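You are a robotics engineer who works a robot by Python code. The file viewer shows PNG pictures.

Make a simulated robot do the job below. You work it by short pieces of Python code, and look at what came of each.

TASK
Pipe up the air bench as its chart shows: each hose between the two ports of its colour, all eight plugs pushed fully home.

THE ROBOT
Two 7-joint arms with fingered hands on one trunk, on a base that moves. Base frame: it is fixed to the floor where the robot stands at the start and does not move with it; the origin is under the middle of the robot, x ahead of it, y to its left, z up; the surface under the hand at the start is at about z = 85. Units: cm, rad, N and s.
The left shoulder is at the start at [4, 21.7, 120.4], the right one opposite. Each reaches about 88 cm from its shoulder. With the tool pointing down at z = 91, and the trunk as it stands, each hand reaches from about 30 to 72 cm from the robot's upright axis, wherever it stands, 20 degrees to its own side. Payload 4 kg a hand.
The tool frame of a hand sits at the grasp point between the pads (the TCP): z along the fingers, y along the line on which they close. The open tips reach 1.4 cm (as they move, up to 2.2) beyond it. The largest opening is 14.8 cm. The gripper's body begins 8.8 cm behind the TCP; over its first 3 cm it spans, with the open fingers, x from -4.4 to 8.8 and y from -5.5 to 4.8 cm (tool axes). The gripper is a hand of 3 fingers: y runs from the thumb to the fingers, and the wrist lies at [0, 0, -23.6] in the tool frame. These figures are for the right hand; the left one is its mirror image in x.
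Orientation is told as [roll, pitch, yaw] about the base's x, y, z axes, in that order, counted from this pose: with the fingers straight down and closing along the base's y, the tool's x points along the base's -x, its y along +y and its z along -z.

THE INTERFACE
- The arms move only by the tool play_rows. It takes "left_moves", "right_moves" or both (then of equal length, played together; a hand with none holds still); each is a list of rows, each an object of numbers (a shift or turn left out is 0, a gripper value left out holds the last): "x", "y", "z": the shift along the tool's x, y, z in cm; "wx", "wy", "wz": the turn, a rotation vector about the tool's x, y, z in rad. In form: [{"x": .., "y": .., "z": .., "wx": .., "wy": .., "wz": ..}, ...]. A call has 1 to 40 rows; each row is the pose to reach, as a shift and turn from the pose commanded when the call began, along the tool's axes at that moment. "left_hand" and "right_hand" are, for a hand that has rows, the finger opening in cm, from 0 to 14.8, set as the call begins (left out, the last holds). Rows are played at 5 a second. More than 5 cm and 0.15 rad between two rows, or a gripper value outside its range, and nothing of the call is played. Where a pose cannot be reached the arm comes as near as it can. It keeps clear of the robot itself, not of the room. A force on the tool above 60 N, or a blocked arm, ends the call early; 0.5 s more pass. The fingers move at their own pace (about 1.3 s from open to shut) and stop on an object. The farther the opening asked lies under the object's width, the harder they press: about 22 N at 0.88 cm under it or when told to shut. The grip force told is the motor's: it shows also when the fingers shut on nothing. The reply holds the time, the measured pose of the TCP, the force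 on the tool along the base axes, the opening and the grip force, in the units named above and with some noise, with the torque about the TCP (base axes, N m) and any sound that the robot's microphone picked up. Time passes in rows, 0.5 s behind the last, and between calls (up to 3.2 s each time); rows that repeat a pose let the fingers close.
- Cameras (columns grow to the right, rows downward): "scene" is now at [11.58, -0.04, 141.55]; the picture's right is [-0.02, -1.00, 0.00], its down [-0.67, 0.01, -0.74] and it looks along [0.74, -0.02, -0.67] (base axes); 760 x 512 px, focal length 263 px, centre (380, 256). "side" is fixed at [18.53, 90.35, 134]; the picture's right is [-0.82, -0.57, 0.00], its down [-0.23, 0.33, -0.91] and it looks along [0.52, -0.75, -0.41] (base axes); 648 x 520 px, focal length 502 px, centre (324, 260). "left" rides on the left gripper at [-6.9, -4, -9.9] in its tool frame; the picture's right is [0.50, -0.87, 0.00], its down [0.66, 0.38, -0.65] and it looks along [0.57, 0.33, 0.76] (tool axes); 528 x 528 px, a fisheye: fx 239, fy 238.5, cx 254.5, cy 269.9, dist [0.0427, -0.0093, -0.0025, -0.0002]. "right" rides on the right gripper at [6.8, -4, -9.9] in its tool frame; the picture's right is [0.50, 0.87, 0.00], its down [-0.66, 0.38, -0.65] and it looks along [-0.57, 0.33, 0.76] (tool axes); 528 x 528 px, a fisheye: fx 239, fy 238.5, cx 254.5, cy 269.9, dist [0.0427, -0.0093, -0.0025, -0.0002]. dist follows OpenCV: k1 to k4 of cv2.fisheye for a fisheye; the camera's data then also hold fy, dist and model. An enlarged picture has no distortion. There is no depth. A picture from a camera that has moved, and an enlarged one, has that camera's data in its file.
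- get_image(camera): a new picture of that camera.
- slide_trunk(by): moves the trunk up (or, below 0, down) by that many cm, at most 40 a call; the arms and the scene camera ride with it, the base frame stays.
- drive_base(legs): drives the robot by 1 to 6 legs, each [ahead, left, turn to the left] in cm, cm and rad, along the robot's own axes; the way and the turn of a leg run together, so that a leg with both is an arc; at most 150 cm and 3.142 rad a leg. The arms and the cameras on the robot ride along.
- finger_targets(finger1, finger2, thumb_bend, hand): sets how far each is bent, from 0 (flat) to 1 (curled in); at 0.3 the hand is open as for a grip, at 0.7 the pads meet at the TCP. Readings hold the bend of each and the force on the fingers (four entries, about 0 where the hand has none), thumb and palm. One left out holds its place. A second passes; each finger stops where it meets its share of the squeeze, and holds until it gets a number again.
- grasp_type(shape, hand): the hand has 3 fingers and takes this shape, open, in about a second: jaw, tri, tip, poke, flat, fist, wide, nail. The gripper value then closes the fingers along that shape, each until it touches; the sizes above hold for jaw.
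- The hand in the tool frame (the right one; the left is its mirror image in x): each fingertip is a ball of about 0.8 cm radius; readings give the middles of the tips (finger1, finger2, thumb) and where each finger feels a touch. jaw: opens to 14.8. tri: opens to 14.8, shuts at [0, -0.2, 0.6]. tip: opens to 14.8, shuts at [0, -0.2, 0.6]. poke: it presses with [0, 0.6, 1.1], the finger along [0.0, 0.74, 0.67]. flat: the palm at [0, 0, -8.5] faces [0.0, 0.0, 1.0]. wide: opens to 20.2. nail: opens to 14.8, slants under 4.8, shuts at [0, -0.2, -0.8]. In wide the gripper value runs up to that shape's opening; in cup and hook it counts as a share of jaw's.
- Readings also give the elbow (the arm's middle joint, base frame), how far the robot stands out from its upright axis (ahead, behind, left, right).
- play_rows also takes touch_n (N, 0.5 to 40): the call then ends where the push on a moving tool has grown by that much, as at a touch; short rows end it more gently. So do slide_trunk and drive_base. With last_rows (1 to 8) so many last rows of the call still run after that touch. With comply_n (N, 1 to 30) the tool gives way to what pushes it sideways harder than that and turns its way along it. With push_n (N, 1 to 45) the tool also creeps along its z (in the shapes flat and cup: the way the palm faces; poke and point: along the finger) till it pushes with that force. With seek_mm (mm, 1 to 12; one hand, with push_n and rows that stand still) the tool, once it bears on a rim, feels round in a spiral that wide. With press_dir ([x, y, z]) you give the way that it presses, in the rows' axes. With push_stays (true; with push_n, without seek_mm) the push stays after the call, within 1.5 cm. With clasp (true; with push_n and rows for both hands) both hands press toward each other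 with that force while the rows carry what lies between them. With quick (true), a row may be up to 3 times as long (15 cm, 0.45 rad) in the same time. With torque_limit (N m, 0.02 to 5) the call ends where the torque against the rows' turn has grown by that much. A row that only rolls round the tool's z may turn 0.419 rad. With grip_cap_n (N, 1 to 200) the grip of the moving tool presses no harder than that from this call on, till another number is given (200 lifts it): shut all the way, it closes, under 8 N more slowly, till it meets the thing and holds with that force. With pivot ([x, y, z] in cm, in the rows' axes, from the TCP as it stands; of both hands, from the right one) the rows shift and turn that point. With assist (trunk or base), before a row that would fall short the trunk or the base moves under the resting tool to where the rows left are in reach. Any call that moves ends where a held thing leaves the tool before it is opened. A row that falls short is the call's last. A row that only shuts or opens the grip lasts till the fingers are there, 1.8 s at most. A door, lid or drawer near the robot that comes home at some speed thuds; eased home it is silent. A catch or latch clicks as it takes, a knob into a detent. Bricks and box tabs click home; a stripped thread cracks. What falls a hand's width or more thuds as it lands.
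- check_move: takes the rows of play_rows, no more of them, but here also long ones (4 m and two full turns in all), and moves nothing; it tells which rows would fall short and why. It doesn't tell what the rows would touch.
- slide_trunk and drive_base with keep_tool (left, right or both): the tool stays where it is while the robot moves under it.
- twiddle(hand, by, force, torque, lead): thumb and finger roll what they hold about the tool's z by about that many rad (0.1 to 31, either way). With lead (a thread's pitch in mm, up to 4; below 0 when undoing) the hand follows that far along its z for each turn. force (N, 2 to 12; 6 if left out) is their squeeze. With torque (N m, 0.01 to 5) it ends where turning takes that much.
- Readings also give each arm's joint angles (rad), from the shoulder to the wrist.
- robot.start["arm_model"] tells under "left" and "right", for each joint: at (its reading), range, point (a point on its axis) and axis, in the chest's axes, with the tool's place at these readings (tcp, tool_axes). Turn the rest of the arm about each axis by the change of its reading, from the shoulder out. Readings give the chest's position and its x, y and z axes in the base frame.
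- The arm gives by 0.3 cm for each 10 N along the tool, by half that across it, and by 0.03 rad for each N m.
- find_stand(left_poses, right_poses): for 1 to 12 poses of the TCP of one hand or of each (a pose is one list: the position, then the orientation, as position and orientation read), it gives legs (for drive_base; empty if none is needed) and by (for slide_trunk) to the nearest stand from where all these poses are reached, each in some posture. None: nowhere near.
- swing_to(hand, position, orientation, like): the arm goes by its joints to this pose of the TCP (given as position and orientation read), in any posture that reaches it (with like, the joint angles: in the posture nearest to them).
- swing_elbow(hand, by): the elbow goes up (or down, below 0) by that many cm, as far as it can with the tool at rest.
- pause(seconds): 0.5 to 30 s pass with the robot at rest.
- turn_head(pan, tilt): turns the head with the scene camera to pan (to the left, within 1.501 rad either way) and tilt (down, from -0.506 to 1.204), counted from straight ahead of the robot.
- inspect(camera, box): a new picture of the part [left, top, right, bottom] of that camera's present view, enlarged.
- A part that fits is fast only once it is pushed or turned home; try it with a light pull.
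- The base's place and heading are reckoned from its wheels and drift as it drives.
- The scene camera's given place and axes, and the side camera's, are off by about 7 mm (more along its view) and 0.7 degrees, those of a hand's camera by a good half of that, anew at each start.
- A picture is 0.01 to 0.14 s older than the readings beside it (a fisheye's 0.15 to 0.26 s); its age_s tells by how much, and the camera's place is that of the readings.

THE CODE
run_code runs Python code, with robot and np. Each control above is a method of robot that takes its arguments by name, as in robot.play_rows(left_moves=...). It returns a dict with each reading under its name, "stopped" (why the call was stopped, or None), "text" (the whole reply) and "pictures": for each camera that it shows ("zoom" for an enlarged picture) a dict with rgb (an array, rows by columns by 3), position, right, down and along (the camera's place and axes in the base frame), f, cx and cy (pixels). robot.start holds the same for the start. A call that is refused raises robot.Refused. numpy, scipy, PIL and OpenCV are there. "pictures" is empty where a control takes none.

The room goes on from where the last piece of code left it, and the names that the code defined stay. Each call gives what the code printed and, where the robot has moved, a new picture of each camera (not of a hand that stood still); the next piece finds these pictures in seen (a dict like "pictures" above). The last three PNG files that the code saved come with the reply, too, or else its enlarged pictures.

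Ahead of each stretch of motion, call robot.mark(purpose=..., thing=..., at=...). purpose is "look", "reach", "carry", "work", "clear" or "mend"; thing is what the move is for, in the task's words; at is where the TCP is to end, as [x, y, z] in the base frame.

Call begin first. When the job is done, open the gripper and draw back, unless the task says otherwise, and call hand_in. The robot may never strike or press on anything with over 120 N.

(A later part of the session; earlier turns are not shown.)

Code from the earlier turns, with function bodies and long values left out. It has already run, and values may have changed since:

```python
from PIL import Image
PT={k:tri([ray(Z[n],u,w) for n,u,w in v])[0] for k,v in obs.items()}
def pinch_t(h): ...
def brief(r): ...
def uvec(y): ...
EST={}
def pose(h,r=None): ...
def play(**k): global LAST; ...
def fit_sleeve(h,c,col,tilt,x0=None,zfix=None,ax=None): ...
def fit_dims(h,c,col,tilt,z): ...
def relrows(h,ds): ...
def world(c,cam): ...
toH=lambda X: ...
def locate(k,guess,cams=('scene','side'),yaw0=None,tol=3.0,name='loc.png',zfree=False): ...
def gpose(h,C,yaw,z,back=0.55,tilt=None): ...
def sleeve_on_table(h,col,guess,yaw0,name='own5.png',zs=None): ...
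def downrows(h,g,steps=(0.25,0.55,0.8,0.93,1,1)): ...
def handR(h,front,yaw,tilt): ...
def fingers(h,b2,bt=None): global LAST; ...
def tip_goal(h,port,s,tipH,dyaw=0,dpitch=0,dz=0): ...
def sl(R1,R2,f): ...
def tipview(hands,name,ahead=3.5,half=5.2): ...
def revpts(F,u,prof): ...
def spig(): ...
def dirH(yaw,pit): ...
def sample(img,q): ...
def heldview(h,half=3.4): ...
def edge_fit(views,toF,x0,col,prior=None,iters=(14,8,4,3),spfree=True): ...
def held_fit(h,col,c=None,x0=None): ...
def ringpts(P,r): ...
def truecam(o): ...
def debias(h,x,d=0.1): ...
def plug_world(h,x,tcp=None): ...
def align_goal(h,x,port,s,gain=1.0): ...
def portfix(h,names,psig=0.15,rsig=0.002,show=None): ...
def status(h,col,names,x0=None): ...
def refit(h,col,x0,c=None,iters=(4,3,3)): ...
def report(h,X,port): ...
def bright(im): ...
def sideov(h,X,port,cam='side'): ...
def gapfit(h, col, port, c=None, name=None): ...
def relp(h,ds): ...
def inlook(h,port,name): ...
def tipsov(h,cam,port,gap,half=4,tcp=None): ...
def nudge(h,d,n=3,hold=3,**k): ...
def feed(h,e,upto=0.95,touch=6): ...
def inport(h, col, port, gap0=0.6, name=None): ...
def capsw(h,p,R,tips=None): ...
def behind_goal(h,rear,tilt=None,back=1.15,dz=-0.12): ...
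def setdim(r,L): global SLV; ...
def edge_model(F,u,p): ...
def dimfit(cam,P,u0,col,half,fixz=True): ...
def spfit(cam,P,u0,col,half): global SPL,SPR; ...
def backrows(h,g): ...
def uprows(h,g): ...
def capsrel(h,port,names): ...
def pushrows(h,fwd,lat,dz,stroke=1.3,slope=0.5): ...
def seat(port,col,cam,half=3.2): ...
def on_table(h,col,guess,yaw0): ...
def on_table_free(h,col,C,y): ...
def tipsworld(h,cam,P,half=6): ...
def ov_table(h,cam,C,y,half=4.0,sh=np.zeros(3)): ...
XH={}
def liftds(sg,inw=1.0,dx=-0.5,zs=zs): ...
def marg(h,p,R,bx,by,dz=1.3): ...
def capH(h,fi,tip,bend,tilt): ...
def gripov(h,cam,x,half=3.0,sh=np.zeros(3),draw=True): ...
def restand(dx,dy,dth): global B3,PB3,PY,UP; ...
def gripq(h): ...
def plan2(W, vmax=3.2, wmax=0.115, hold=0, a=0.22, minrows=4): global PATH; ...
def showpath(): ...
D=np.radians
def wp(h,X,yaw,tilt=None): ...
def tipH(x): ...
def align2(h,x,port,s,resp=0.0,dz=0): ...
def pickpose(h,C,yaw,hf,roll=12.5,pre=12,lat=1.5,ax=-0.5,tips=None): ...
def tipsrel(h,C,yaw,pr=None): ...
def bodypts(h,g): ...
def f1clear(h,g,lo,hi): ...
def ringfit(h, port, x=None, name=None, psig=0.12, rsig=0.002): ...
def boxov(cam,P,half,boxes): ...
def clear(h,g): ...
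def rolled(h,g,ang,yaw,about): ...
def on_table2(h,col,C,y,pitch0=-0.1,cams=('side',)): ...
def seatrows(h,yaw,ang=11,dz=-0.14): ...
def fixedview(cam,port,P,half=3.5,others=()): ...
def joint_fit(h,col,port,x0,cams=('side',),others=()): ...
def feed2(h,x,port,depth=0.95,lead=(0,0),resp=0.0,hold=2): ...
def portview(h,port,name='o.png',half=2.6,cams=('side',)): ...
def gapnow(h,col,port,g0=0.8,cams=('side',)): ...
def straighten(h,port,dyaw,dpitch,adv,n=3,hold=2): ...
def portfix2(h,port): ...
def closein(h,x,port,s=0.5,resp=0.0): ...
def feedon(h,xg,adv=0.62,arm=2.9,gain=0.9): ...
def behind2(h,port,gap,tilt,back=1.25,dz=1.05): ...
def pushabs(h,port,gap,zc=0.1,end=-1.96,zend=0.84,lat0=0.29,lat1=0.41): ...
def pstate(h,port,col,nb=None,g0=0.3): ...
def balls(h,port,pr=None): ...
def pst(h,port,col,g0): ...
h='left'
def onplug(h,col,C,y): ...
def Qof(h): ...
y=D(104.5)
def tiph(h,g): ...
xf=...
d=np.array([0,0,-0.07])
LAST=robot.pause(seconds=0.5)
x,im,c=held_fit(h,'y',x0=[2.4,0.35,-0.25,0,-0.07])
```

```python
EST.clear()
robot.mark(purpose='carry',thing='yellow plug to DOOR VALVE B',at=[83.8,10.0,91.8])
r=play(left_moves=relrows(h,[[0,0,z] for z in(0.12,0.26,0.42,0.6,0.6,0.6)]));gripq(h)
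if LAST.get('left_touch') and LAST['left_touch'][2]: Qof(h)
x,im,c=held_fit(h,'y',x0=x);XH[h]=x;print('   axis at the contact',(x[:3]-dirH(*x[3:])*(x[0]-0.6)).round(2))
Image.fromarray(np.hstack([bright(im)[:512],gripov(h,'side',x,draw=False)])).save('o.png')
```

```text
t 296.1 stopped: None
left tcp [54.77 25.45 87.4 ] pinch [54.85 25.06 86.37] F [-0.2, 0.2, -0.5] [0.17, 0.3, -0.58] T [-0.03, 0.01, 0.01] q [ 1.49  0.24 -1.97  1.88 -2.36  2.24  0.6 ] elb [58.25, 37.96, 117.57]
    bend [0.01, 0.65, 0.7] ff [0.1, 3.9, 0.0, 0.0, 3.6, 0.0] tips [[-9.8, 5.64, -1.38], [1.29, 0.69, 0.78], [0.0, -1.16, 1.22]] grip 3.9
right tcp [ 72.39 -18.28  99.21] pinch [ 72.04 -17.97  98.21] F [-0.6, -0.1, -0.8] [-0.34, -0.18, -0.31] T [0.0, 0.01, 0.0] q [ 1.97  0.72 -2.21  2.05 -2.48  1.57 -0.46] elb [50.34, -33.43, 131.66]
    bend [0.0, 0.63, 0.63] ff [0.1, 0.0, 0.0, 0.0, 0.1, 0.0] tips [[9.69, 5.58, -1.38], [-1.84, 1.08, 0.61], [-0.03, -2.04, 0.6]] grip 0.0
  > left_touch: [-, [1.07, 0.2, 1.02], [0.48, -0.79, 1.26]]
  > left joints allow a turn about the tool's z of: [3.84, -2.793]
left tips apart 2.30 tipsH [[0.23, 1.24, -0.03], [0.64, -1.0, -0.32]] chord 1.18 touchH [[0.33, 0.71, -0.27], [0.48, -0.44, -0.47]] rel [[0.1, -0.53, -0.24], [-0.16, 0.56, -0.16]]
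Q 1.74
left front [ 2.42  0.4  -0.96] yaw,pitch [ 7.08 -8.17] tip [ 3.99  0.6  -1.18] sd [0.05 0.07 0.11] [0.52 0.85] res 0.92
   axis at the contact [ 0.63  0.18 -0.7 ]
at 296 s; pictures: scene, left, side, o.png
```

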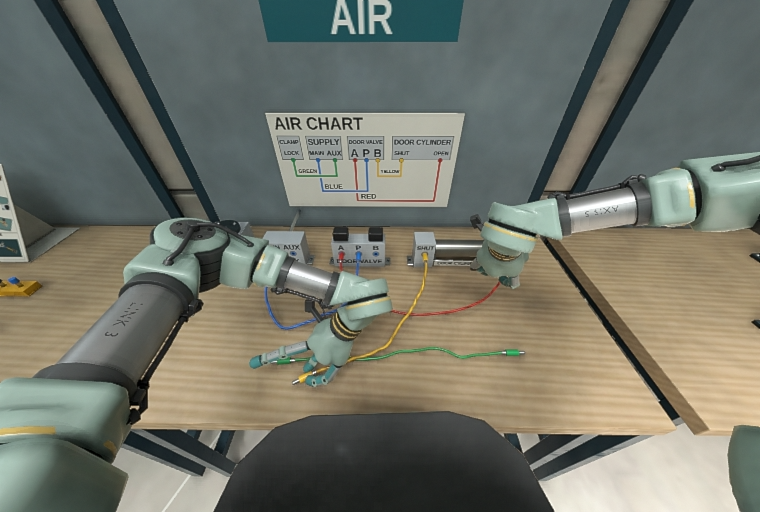

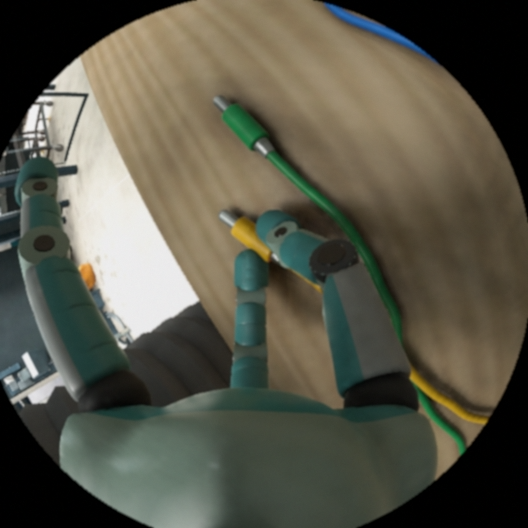

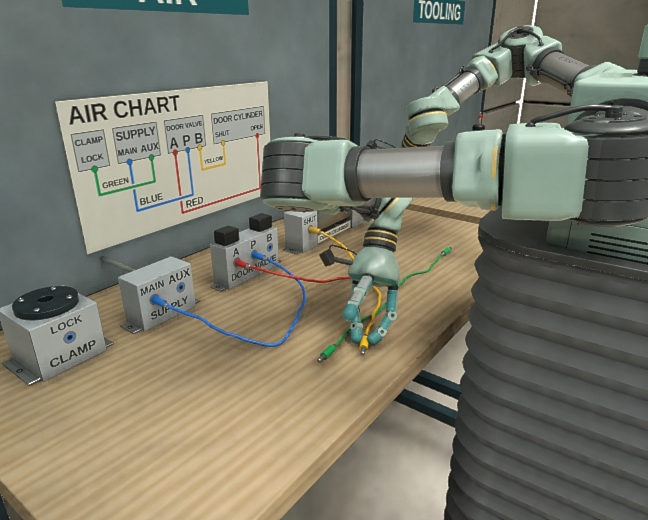

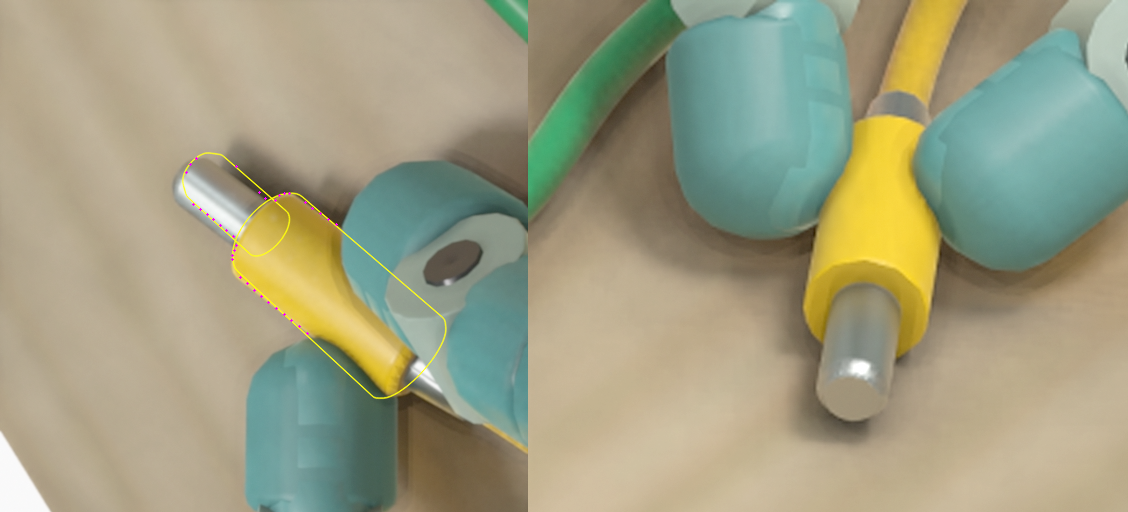

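```python
LAST=robot.finger_targets(hand='left',finger2=0.742);EST.clear();brief(LAST);gripq(h);Qof(h)
x,im,c=held_fit(h,'y',x0=[2.4,0.1,-0.6,0,-0.07]);XH[h]=x;print('   axis at the contact',(x[:3]-dirH(*x[3:])*(x[0]-0.6)).round(2))
Image.fromarray(np.hstack([bright(im)[:512],gripov(h,'side',x,draw=False)])).save('o.png')
```

```text
t 297.0 stopped: None
left tcp [54.77 25.46 87.4 ] pinch [54.85 25.07 86.37] F [-0.3, 0.1, 0.0] [-0.12, 0.01, -0.13] T [0.03, 0.0, -0.03] q [ 1.49  0.24 -1.97  1.88 -2.36  2.24  0.6 ] elb [58.25, 37.96, 117.57]
    bend [0.01, 0.67, 0.7] ff [0.0, 6.0, 0.0, 0.1, 5.9, 0.1] tips [[-9.8, 5.64, -1.38], [1.01, 0.81, 0.86], [-0.02, -1.12, 1.34]] grip 5.9
right tcp [ 72.39 -18.28  99.21] pinch [ 72.04 -17.97  98.21] F [0.7, -0.1, -0.4] [0.21, -0.25, 0.25] T [-0.01, -0.01, 0.01] q [ 1.97  0.72 -2.21  2.05 -2.48  1.57 -0.46] elb [50.34, -33.43, 131.66]
    bend [0.0, 0.63, 0.63] ff [0.0, 0.0, 0.0, 0.0, 0.0, 0.0] tips [[9.69, 5.58, -1.38], [-1.84, 1.08, 0.61], [-0.03, -2.04, 0.6]] grip 0.1
  > left_touch: [-, [0.98, 0.46, 1.38], [0.33, -0.73, 1.3]]
left tips apart 2.24 tipsH [[0.52, 1.21, 0.08], [0.74, -0.97, -0.39]] chord 1.36 touchH [[0.71, 0.9, -0.44], [0.63, -0.46, -0.41]] rel [[0.19, -0.31, -0.51], [-0.11, 0.51, -0.02]]
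Q 1.74
left front [ 2.5   0.3  -0.65] yaw,pitch [ 8.52 -8.36] tip [ 4.06  0.54 -0.88] sd [0.01 0.02 0.03] [0.33 0.44] res 0.17
   axis at the contact [ 0.64  0.02 -0.37]
at 297 s; pictures: scene, side, o.png
```

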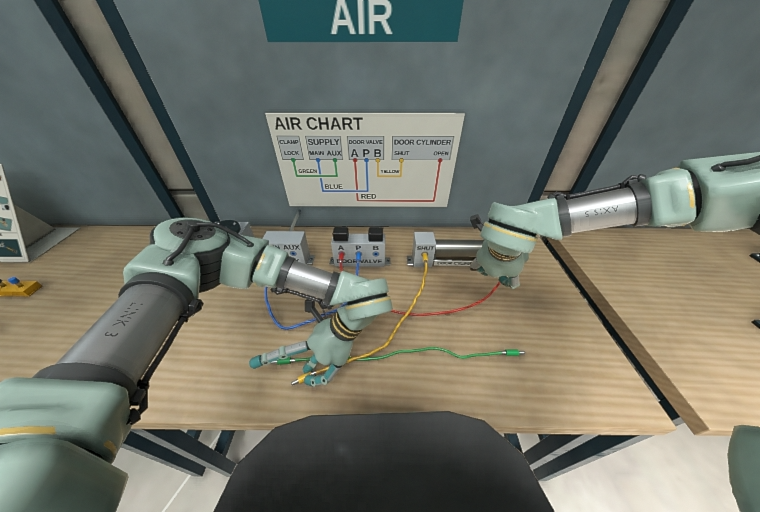

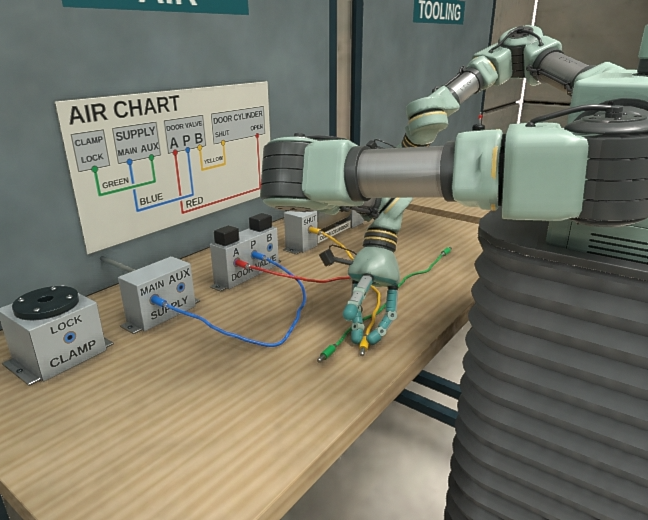

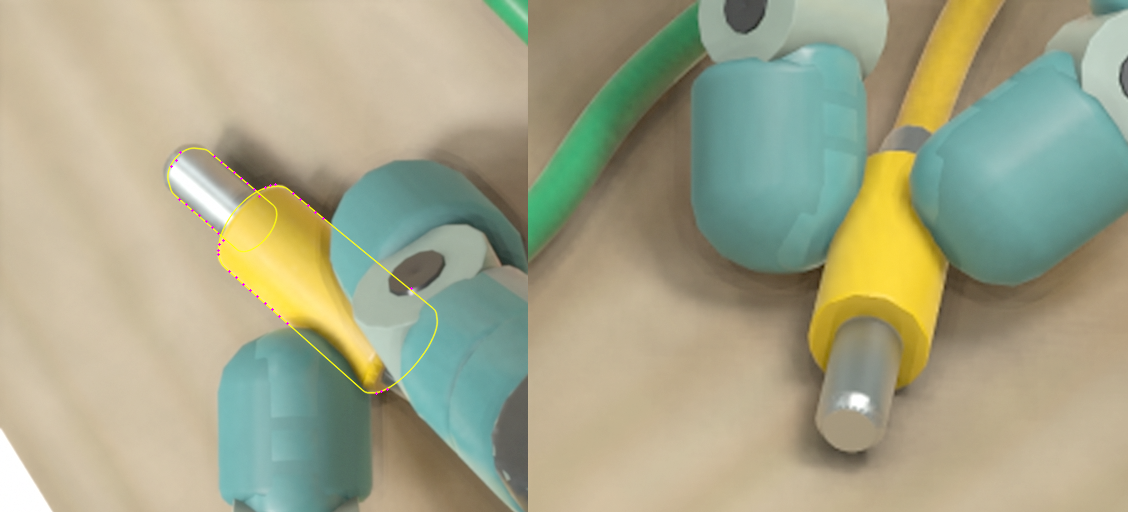

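```python
r=play(left_moves=relrows(h,[[0,0,0.25],[0.05,0,0.7],[0.2,0,1.25],[0.3,0,1.5],[0.3,0,1.5],[0.3,0,1.5]]));gripq(h)
x2,im,c=held_fit(h,'y',x0=x);print('   axis at the contact',(x2[:3]-dirH(*x2[3:])*(x2[0]-0.6)).round(2))
Image.fromarray(np.hstack([bright(im)[:512],gripov(h,'side',x2,draw=False)])).save('o.png')
```

```text
t 298.3 stopped: None
left tcp [55.23 25.52 89.17] pinch [55.31 25.13 88.14] F [0.2, 0.6, -0.1] [-0.16, 0.19, 0.11] T [0.0, -0.02, 0.0] q [ 1.52  0.24 -1.96  1.89 -2.33  2.25  0.59] elb [58.54, 38.18, 118.78]
    bend [0.01, 0.66, 0.7] ff [0.0, 6.0, 0.0, 0.1, 6.0, 0.1] tips [[-9.8, 5.64, -1.38], [1.15, 0.79, 0.74], [0.03, -0.98, 1.35]] grip 5.6
right tcp [ 72.39 -18.28  99.21] pinch [ 72.04 -17.97  98.21] F [0.3, 0.8, -0.3] [-0.09, -0.29, 0.18] T [0.01, 0.01, -0.03] q [ 1.97  0.72 -2.21  2.05 -2.48  1.57 -0.46] elb [50.34, -33.43, 131.66]
    bend [0.0, 0.63, 0.63] ff [0.1, 0.0, 0.1, 0.0, 0.0, 0.1] tips [[9.69, 5.58, -1.38], [-1.84, 1.08, 0.61], [-0.03, -2.04, 0.6]] grip 0.0
  > left_touch: [-, [1.07, 0.33, 1.46], [0.41, -0.69, 1.35]]
  > left joints allow a turn about the tool's z of: [3.84, -2.793]
left tips apart 2.18 tipsH [[0.34, 1.26, 0.1], [0.77, -0.83, -0.38]] chord 1.22 touchH [[0.64, 0.83, -0.59], [0.62, -0.38, -0.48]] rel [[0.29, -0.43, -0.68], [-0.15, 0.44, -0.1]]
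left front [ 2.51  0.59 -0.8 ] yaw,pitch [12.72 -5.07] tip [ 4.06  0.94 -0.94] sd [0.02 0.03 0.04] [0.32 0.49] res 0.14
   axis at the contact [ 0.65  0.17 -0.63]
at 298 s; pictures: scene, left, side, o.png
```

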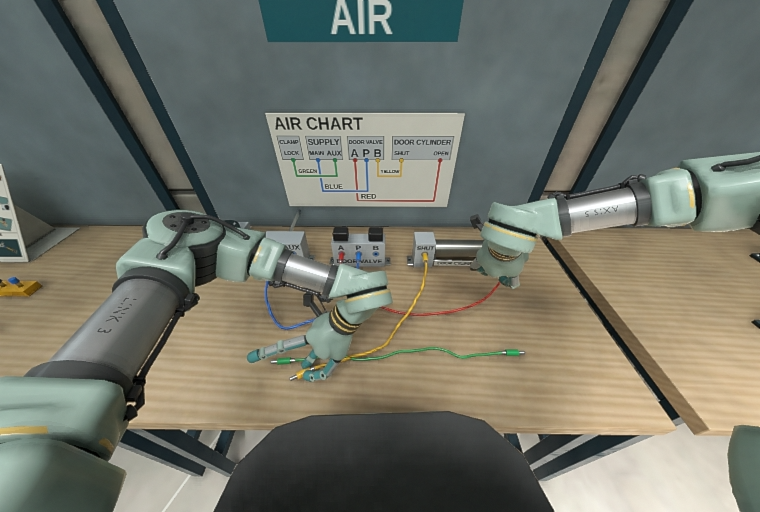

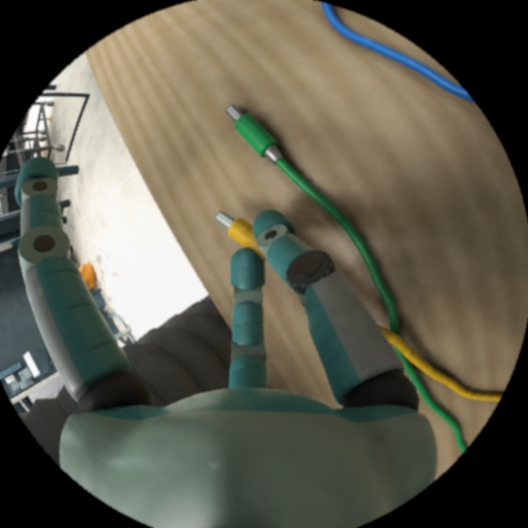

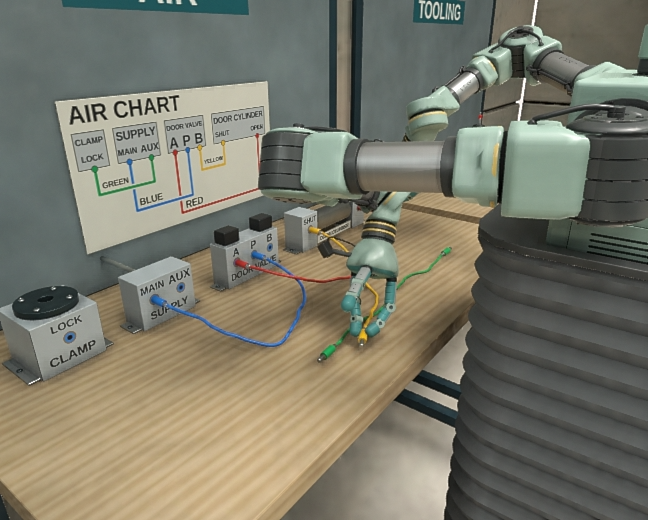

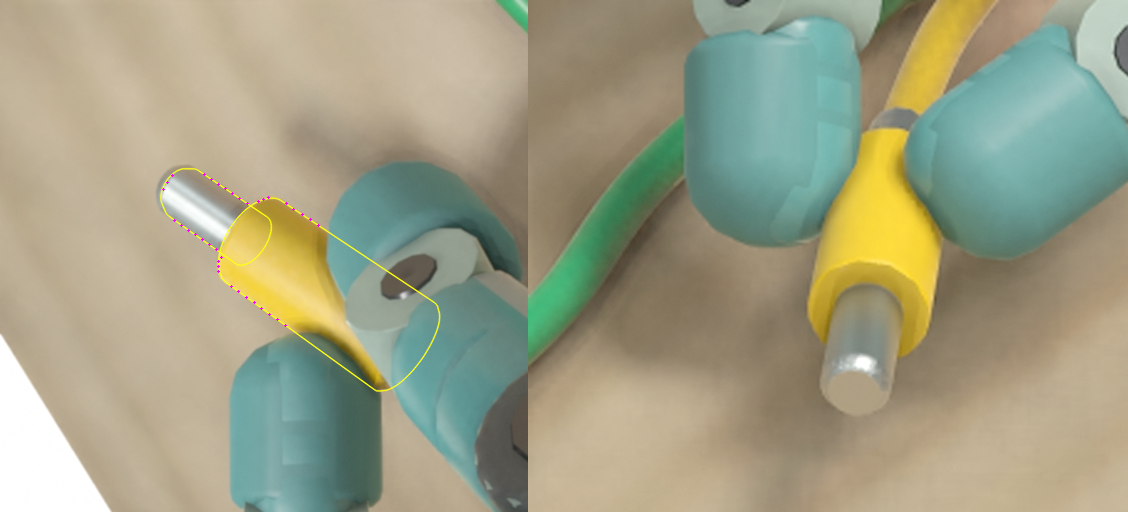

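```python
LAST=robot.pause(seconds=1.0);brief(LAST);gripq(h)
x3,im,c=held_fit(h,'y',x0=x2);print('   axis at the contact',(x3[:3]-dirH(*x3[3:])*(x3[0]-0.6)).round(2))
Image.fromarray(np.hstack([bright(im)[:512],gripov(h,'side',x2,draw=False)])).save('o.png')
```

```text
t 299.3 stopped: None
left tcp [55.23 25.52 89.16] pinch [55.31 25.13 88.13] F [0.0, 0.1, -0.1] [0.01, 0.22, -0.22] T [0.0, 0.04, -0.03] q [ 1.52  0.24 -1.96  1.89 -2.33  2.25  0.59] elb [58.54, 38.18, 118.78]
    bend [0.01, 0.66, 0.7] ff [0.0, 6.0, 0.0, 0.0, 5.9, 0.1] tips [[-9.8, 5.64, -1.38], [1.15, 0.79, 0.74], [0.03, -0.98, 1.35]] grip 6.2
right tcp [ 72.39 -18.28  99.2 ] pinch [ 72.04 -17.97  98.2 ] F [1.1, 0.4, 0.9] [0.02, 0.2, 0.37] T [-0.01, 0.02, -0.01] q [ 1.97  0.72 -2.21  2.05 -2.48  1.57 -0.46] elb [50.34, -33.43, 131.66]
    bend [0.0, 0.63, 0.63] ff [0.0, 0.1, 0.0, 0.0, 0.1, 0.0] tips [[9.69, 5.58, -1.38], [-1.84, 1.08, 0.61], [-0.03, -2.04, 0.6]] grip 0.1
  > left_touch: [-, [1.08, 0.35, 1.35], [0.35, -0.68, 1.4]]
left tips apart 2.18 tipsH [[0.34, 1.26, 0.1], [0.77, -0.83, -0.38]] chord 1.26 touchH [[0.57, 0.85, -0.5], [0.7, -0.41, -0.49]] rel [[0.23, -0.41, -0.59], [-0.07, 0.42, -0.11]]
left front [ 2.51  0.6  -0.81] yaw,pitch [12.77 -4.93] tip [ 4.07  0.95 -0.94] sd [0.02 0.03 0.04] [0.33 0.54] res 0.13
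   axis at the contact [ 0.65  0.18 -0.64]
at 299 s; pictures: scene, side, o.png
```

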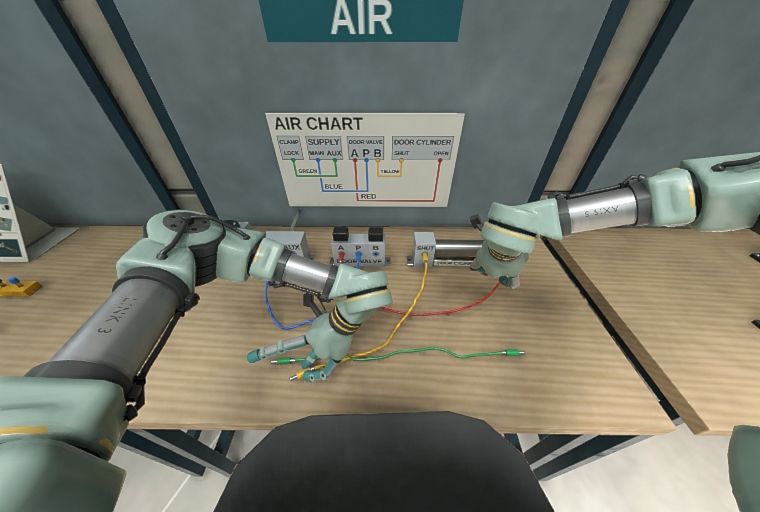

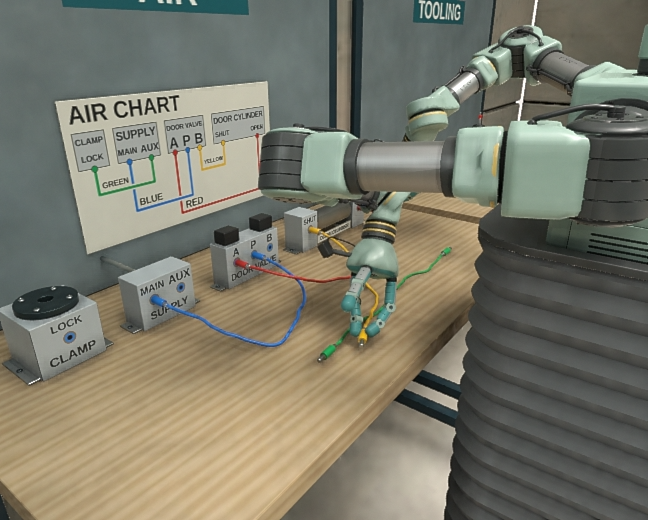

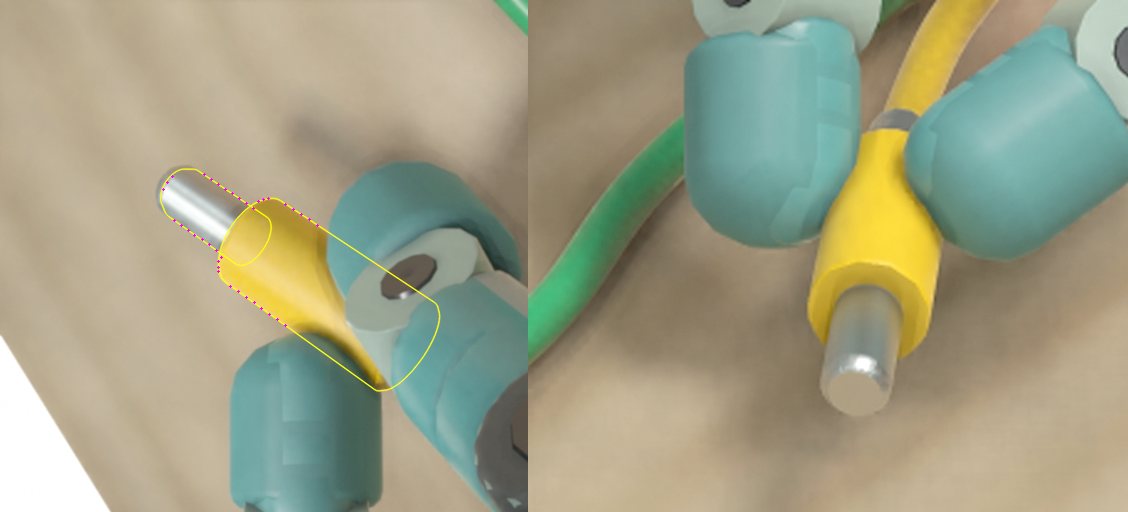

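```python
from PIL import Image
a=robot.get_image(camera='scene')['pictures']['scene'];b=robot.get_image(camera='side')['pictures']['side'];c=robot.get_image(camera='left')['pictures']['left']
Image.fromarray(a['rgb']).resize((1520,1024),Image.LANCZOS).save('a.png');Image.fromarray(b['rgb']).resize((1296,1040),Image.LANCZOS).save('b.png');Image.fromarray(c['rgb']).resize((1056,1056),Image.LANCZOS).save('c.png')
```

```text
at 299 s; pictures: a.png, b.png, c.png
```

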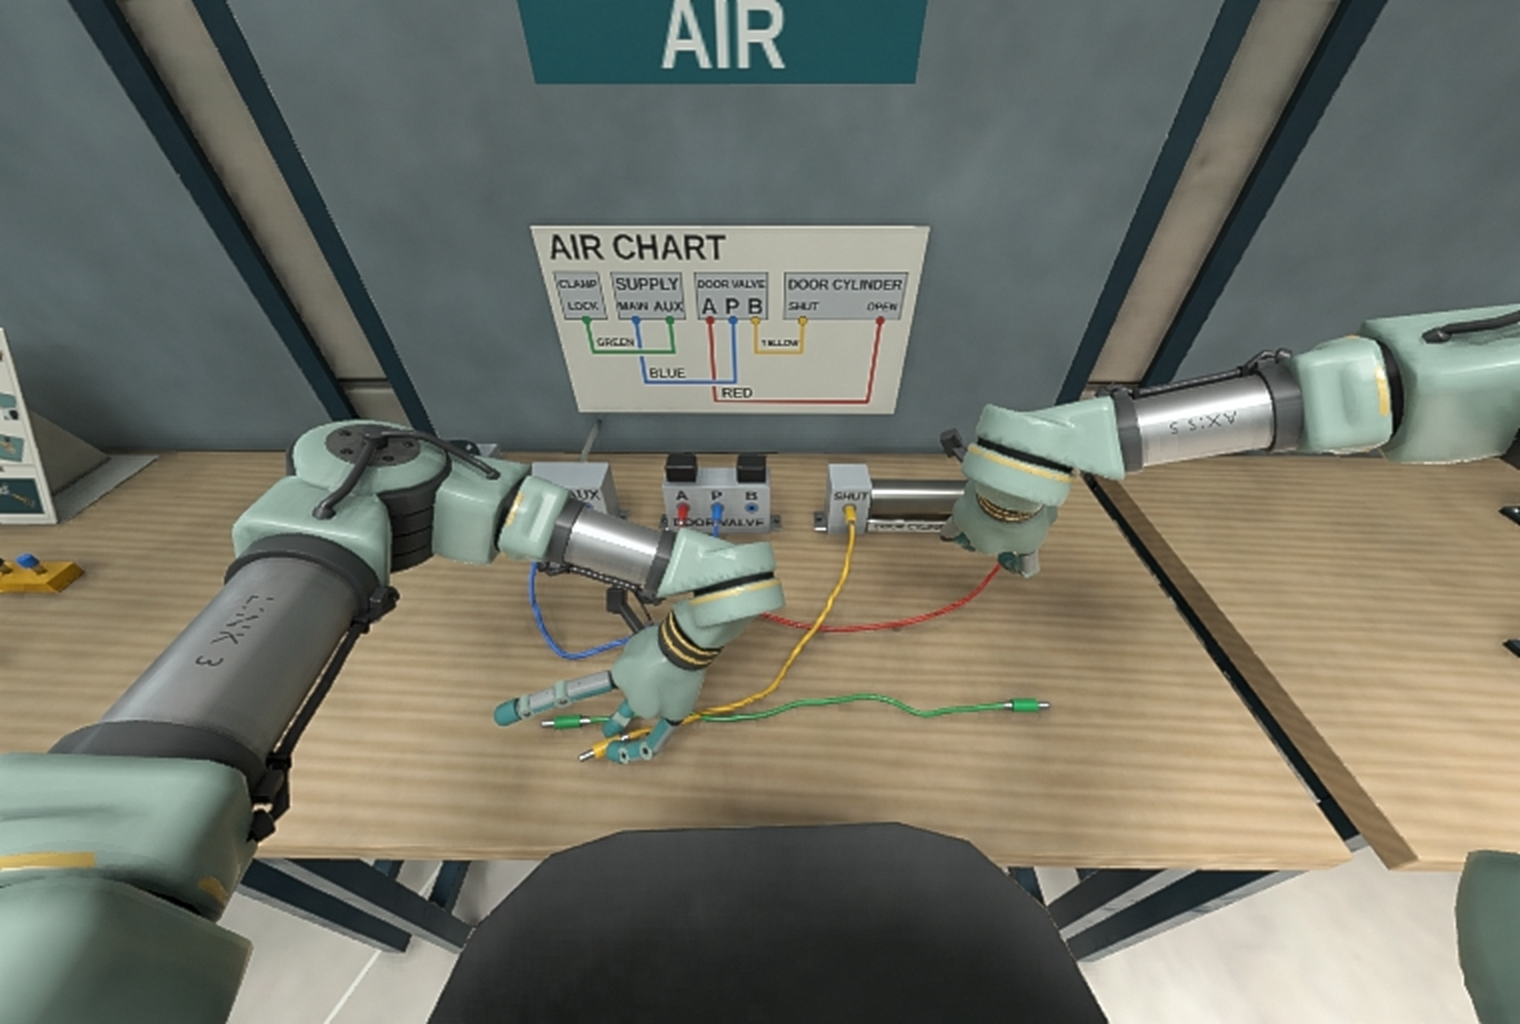

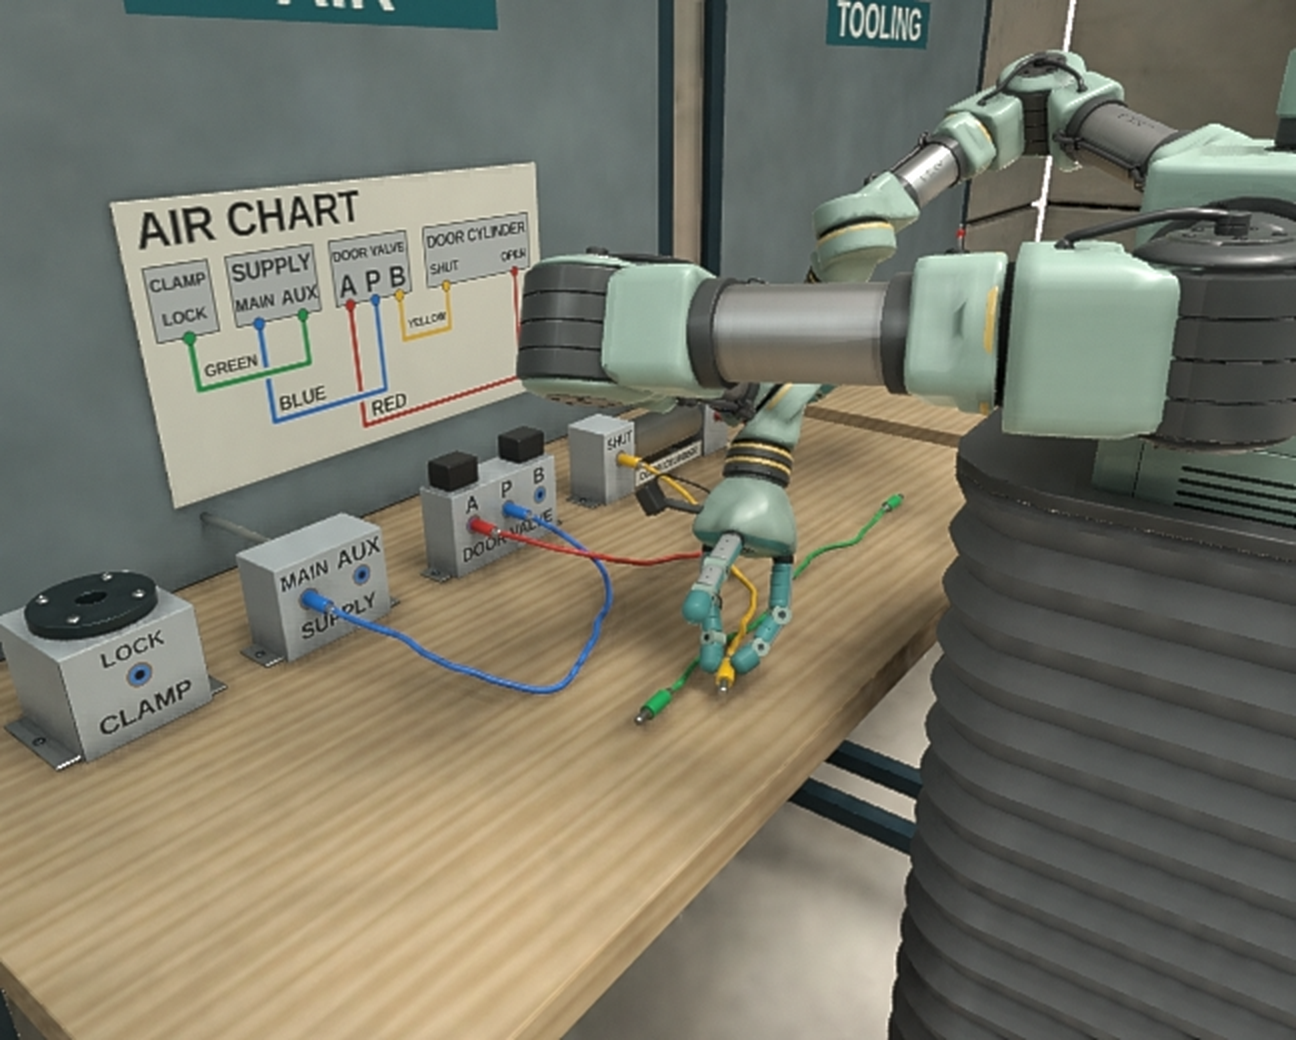

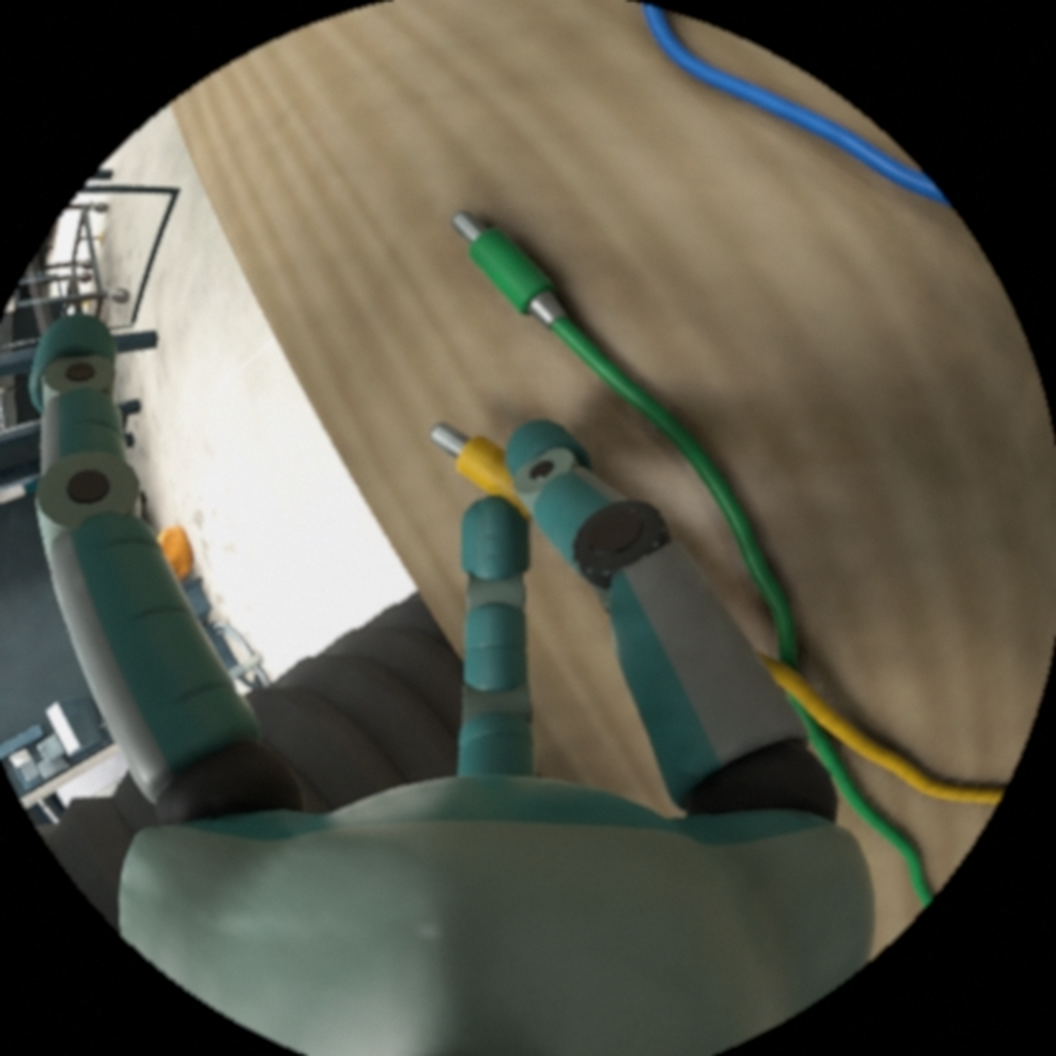

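```python
h='left';XH[h]=np.array(x3)
xe=np.array(x3);xe[4]=D(-2)
g=tip_goal(h,PT['B'],1.8,tipH(xe),dyaw=xe[3],dpitch=xe[4])
print('goal pinch',g[0]+g[1]@pinch_t(h),clear(h,g))
gi=tip_goal(h,PT['B'],-0.95,tipH(xe),dyaw=xe[3],dpitch=xe[4]);print('inserted',clear(h,gi))
W=[wp(h,(57,24.5,89.3),93),wp(h,(62,22,90.3),66),wp(h,(70,17.5,91.5),39),wp(h,(77,12.8,92.3),11),wp(h,(80.2,11.0,91.8),-8),g]
mv=plan2({h:W},vmax=2.6,wmax=0.095,hold=2);showpath()
print([marg(h,p,R,18.63,10.5) for p,R in PATH[h]]);print([min(v[0] for v in clear(h,x).values()) for x in PATH[h]])
print(robot.check_move(**mv)['text'])
print(LAST['text'])
```

```text
goal pinch [82.89 10.45 91.16] {'f1': (1.9, 'coilB'), 'cam': (11.2, 'coilB'), 'palm': (9.5, 'coilB'), 'thumb': (6.7, 'valve'), 'f2': (5.8, 'valve')}
inserted {'f1': (1.9, 'coilB'), 'cam': (8.9, 'coilB'), 'palm': (6.9, 'coilB'), 'thumb': (4.0, 'valve'), 'f2': (3.0, 'valve')}
0 {'left': ([55.5, 25.1, 88.3], 103.0)} 
1 {'left': ([55.7, 25.0, 88.5], 101.0)} 
2 {'left': ([56.1, 24.9, 88.8], 98.0)} 
3 {'left': ([56.6, 24.7, 89.1], 95.0)} 
4 {'left': ([57.2, 24.4, 89.4], 91.0)} 
5 {'left': ([58.0, 24.0, 89.6], 86.0)} 
6 {'left': ([58.9, 23.6, 89.8], 81.0)} 
7 {'left': ([59.9, 23.1, 90.0], 76.0)} 
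8 {'left': ([60.9, 22.6, 90.1], 70.0)} 
9 {'left': ([62.1, 22.0, 90.3], 65.0)} 
10 {'left': ([63.4, 21.3, 90.5], 60.0)} 
11 {'left': ([65.0, 20.4, 90.8], 55.0)} 
12 {'left': ([66.7, 19.5, 91.0], 49.0)} 
13 {'left': ([68.3, 18.5, 91.3], 44.0)} 
14 {'left': ([69.9, 17.6, 91.5], 39.0)} 
15 {'left': ([71.3, 16.7, 91.7], 34.0)} 
16 {'left': ([72.7, 15.7, 91.9], 28.0)} 
17 {'left': ([74.1, 14.8, 92.1], 23.0)} 
18 {'left': ([75.4, 13.9, 92.2], 18.0)} 
19 {'left': ([76.5, 13.1, 92.3], 13.0)} 
20 {'left': ([77.5, 12.5, 92.3], 7.0)} 
21 {'left': ([78.3, 11.9, 92.2], 2.0)} 
22 {'left': ([79.0, 11.5, 92.0], -3.0)} 
23 {'left': ([79.7, 11.2, 91.9], -7.0)} 
24 {'left': ([80.6, 10.9, 91.7], -10.0)} 
25 {'left': ([81.6, 10.7, 91.5], -13.0)} 
26 {'left': ([82.4, 10.5, 91.3], -14.0)} 
27 {'left': ([82.9, 10.5, 91.2], -15.0)} 
[np.float64(0.51), np.float64(0.5), np.float64(0.5), np.float64(0.49), np.float64(0.48), np.float64(0.47), np.float64(0.46), np.float64(0.45), np.float64(0.43), np.float64(0.43), np.float64(0.42), np.float64(0.41), np.float64(0.41), np.float64(0.41), np.float64(0.39), np.float64(0.38), np.float64(0.37), np.float64(0.36), np.float64(0.35), np.float64(0.34), np.float64(0.34), np.float64(0.33), np.float64(0.33), np.float64(0.34), np.float64(0.35), np.float64(0.35), np.float64(0.35), np.float64(0.35)]
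[24.8, 24.6, 24.4, 24.1, 23.6, 23.1, 22.6, 22.0, 21.4, 20.8, 20.1, 19.2, 17.0, 14.8, 12.9, 11.2, 9.5, 7.9, 6.7, 5.6, 4.5, 3.8, 3.2, 2.7, 2.3, 2.1, 2.0, 1.9]
every row is in reach
left fingertips at the last pose, as now bent (base frame): [[90.9, 8.0, 100.1], [83.5, 11.4, 91.1], [83.3, 9.3, 90.7]]
time_s: 299.3
left_position: [55.23, 25.52, 89.16]
left_orientation: [0.366, -0.526, 1.196]
left_wrist_force: [0.0, 0.1, -0.1]
left_mean force: [0.01, 0.22, -0.22]
left_wrist_torque: [0.0, 0.04, -0.03]
left_finger_gap: 10.62
left_grasp_force: 6.2
left_shape: fingers
left_bend: [0.01, 0.66, 0.7]
left_finger forces: [0.0, 6.0, 0.0, 0.0, 5.9, 0.1]
left_fingertips: [[-9.8, 5.64, -1.38], [1.15, 0.79, 0.74], [0.03, -0.98, 1.35]]
left_touch: [-, [1.08, 0.35, 1.35], [0.35, -0.68, 1.4]]
left_joint angles: [1.518, 0.241, -1.962, 1.888, -2.334, 2.251, 0.586]
left_elbow: [58.54, 38.18, 118.78]
right_position: [72.39, -18.28, 99.2]
right_orientation: [0.273, 0.494, 3.063]
right_wrist_force: [1.1, 0.4, 0.9]
right_mean force: [0.02, 0.2, 0.37]
right_wrist_torque: [-0.01, 0.02, -0.01]
right_finger_gap: 11.11
right_grasp_force: 0.1
right_shape: fingers
right_bend: [0.0, 0.63, 0.63]
right_finger forces: [0.0, 0.1, 0.0, 0.0, 0.1, 0.0]
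right_fingertips: [[9.69, 5.58, -1.38], [-1.84, 1.08, 0.61], [-0.03, -2.04, 0.6]]
right_joint angles: [1.972, 0.716, -2.213, 2.054, -2.485, 1.569, -0.463]
right_elbow: [50.34, -33.43, 131.66]
trunk travel left (down, up): [-38.8, 11.8]
robot x, y, heading: [18.63, 10.81, 0.007]
stands out: [61.9, 27.6, 34.0, 51.6]
chest position: [19.07, 10.23, 121.6]
chest axes: [[1.0, 0.0039, -0.0047], [-0.0039, 1.0, 0.0009], [0.0047, -0.0009, 1.0]]
head pan, tilt: [-0.019, 0.735]
at 299 s; pictures: scene, side
```

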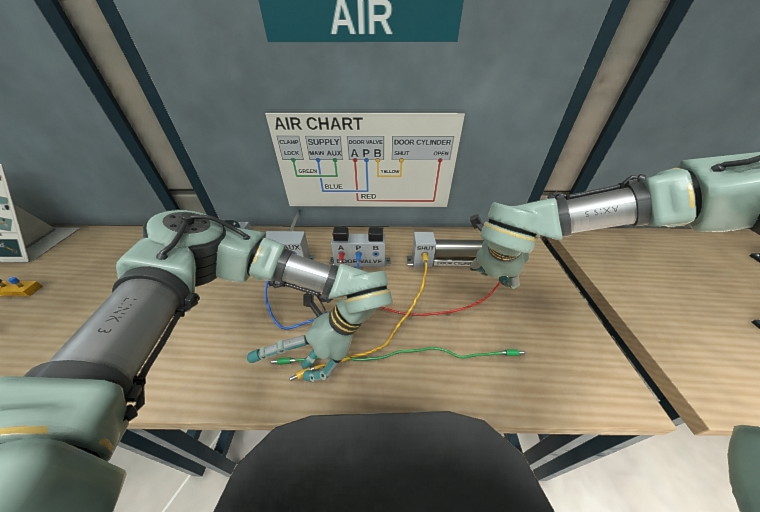

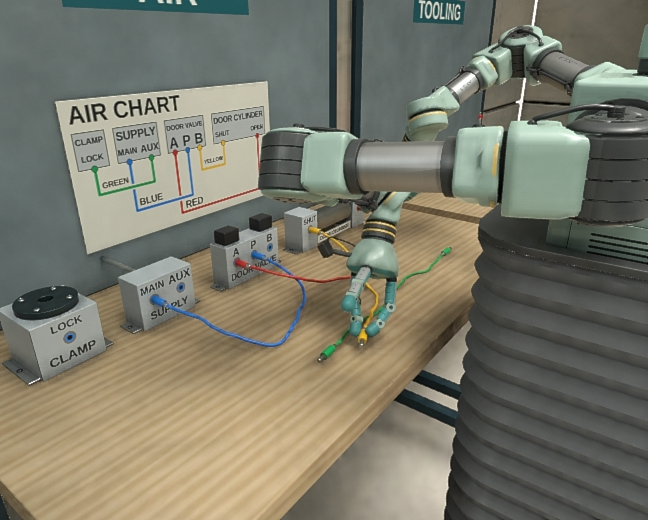

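```python
robot.mark(purpose='carry',thing='yellow hose plug to valve port B',at=[round(float(v),1) for v in g[0]])
play(**mv);
x,im,c=held_fit(h,'y',x0=x3);Image.fromarray(bright(im)).save('h.png')
```

```text
t 305.4 stopped: None
left tcp [83.23 10.27 91.99] pinch [82.88 10.37 90.95] F [0.5, -0.2, -0.5] [-0.4, 0.03, -0.35] T [-0.04, 0.03, 0.0] q [ 1.65  0.2  -2.06  1.54 -2.5   1.04 -0.92] elb [58.6, 36.91, 123.35]
    bend [0.01, 0.66, 0.7] ff [0.0, 6.2, 0.0, 0.1, 5.9, 0.0] tips [[-9.8, 5.64, -1.38], [1.15, 0.79, 0.74], [0.03, -0.98, 1.35]] grip 6.0
right tcp [ 72.39 -18.28  99.21] pinch [ 72.04 -17.97  98.21] F [-0.6, -0.5, 0.2] [0.1, 0.02, -0.03] T [0.03, 0.02, -0.01] q [ 1.97  0.72 -2.21  2.06 -2.48  1.57 -0.46] elb [50.28, -33.43, 131.67]
    bend [0.0, 0.63, 0.63] ff [0.1, 0.1, 0.1, 0.0, 0.0, 0.1] tips [[9.69, 5.58, -1.38], [-1.84, 1.08, 0.61], [-0.03, -2.04, 0.6]] grip 0.2
  > left_touch: [-, [1.2, 0.31, 1.33], [0.4, -0.59, 1.39]]
  > left joints allow a turn about the tool's z of: [2.618, -4.363]
left front [ 2.49  0.47 -0.5 ] yaw,pitch [10.1   4.95] tip [ 4.06  0.75 -0.37] sd [0.02 0.03 0.05] [0.36 0.63] res 0.27
at 305 s; pictures: scene, left, side, h.png
```

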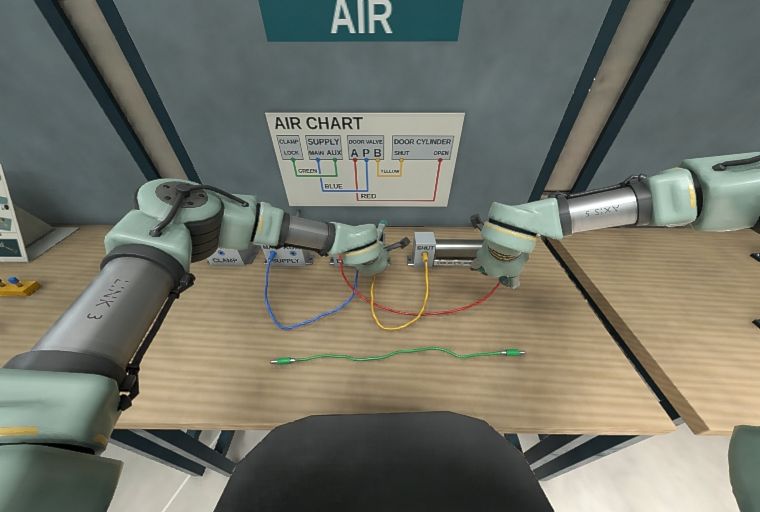

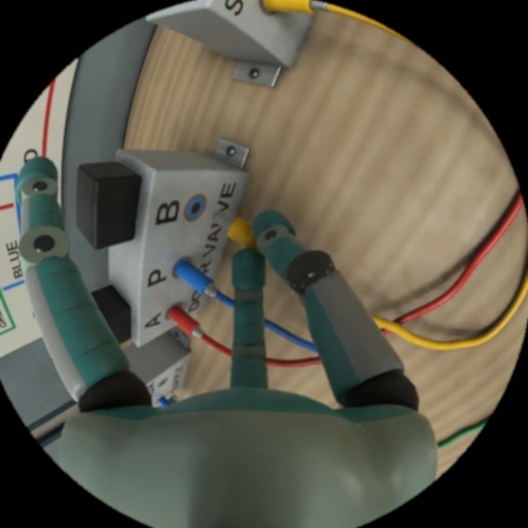

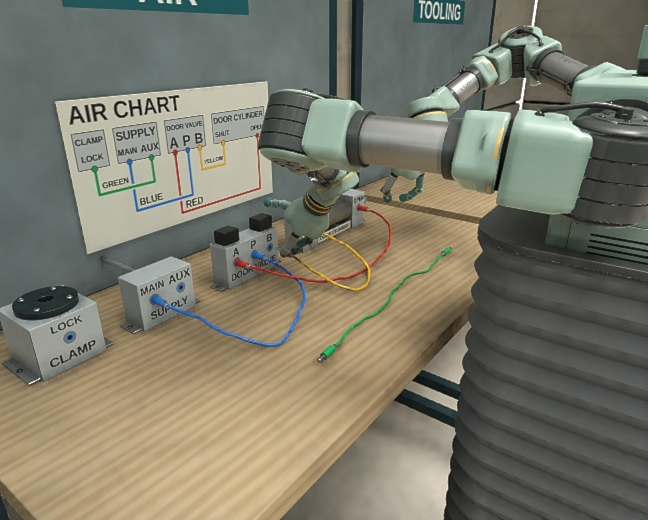

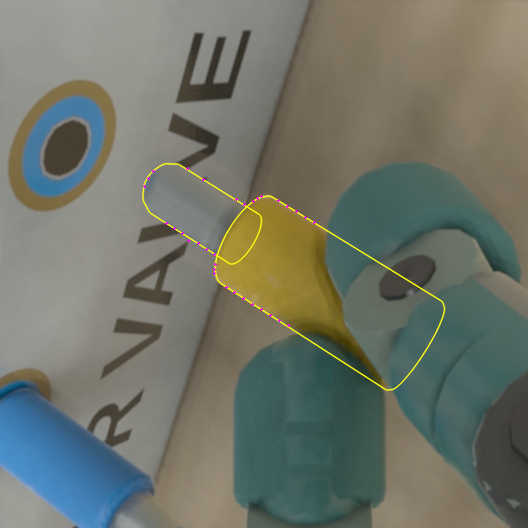

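```python
portfix(h,['B']);xj=joint_fit(h,'y','B',x,others=('AUX',));report(h,xj,'B');report(h,x,'B');gripq(h)
g2=align2(h,xj,PT['B'],0.5,0);print(clear(h,g2),clear(h,align2(h,xj,PT['B'],-0.95,0)))
```

```text
left ports ['B'] pose fix [ 0.05  0.23 -0.13] [0.14 0.22 0.14] res 0.46
   side B shift [ 0.01 -0.  ] worst 0.009
left front [ 2.53  0.52 -0.58] yaw,pitch [10.43  4.29] res 0.42 axis at contact [ 0.64  0.17 -0.72]
    left tip-port (along,left,up) [-1.77 -0.34  0.05] dir [-2.53  5.93]
    left tip-port (along,left,up) [-1.83 -0.38  0.14] dir [-2.85  6.59]
left tips apart 2.18 tipsH [[0.34, 1.26, 0.1], [0.77, -0.83, -0.38]] chord 1.21 touchH [[0.46, 0.88, -0.55], [0.69, -0.3, -0.48]] rel [[0.12, -0.38, -0.65], [-0.08, 0.52, -0.1]]
{'f1': (1.0, 'coilB'), 'cam': (9.0, 'coilB'), 'palm': (7.4, 'coilB'), 'thumb': (5.1, 'valve'), 'f2': (4.4, 'valve')} {'f1': (1.2, 'coilB'), 'cam': (8.0, 'coilB'), 'palm': (6.1, 'coilB'), 'thumb': (3.7, 'valve'), 'f2': (2.9, 'valve')}
at 305 s; pictures: o.png
```

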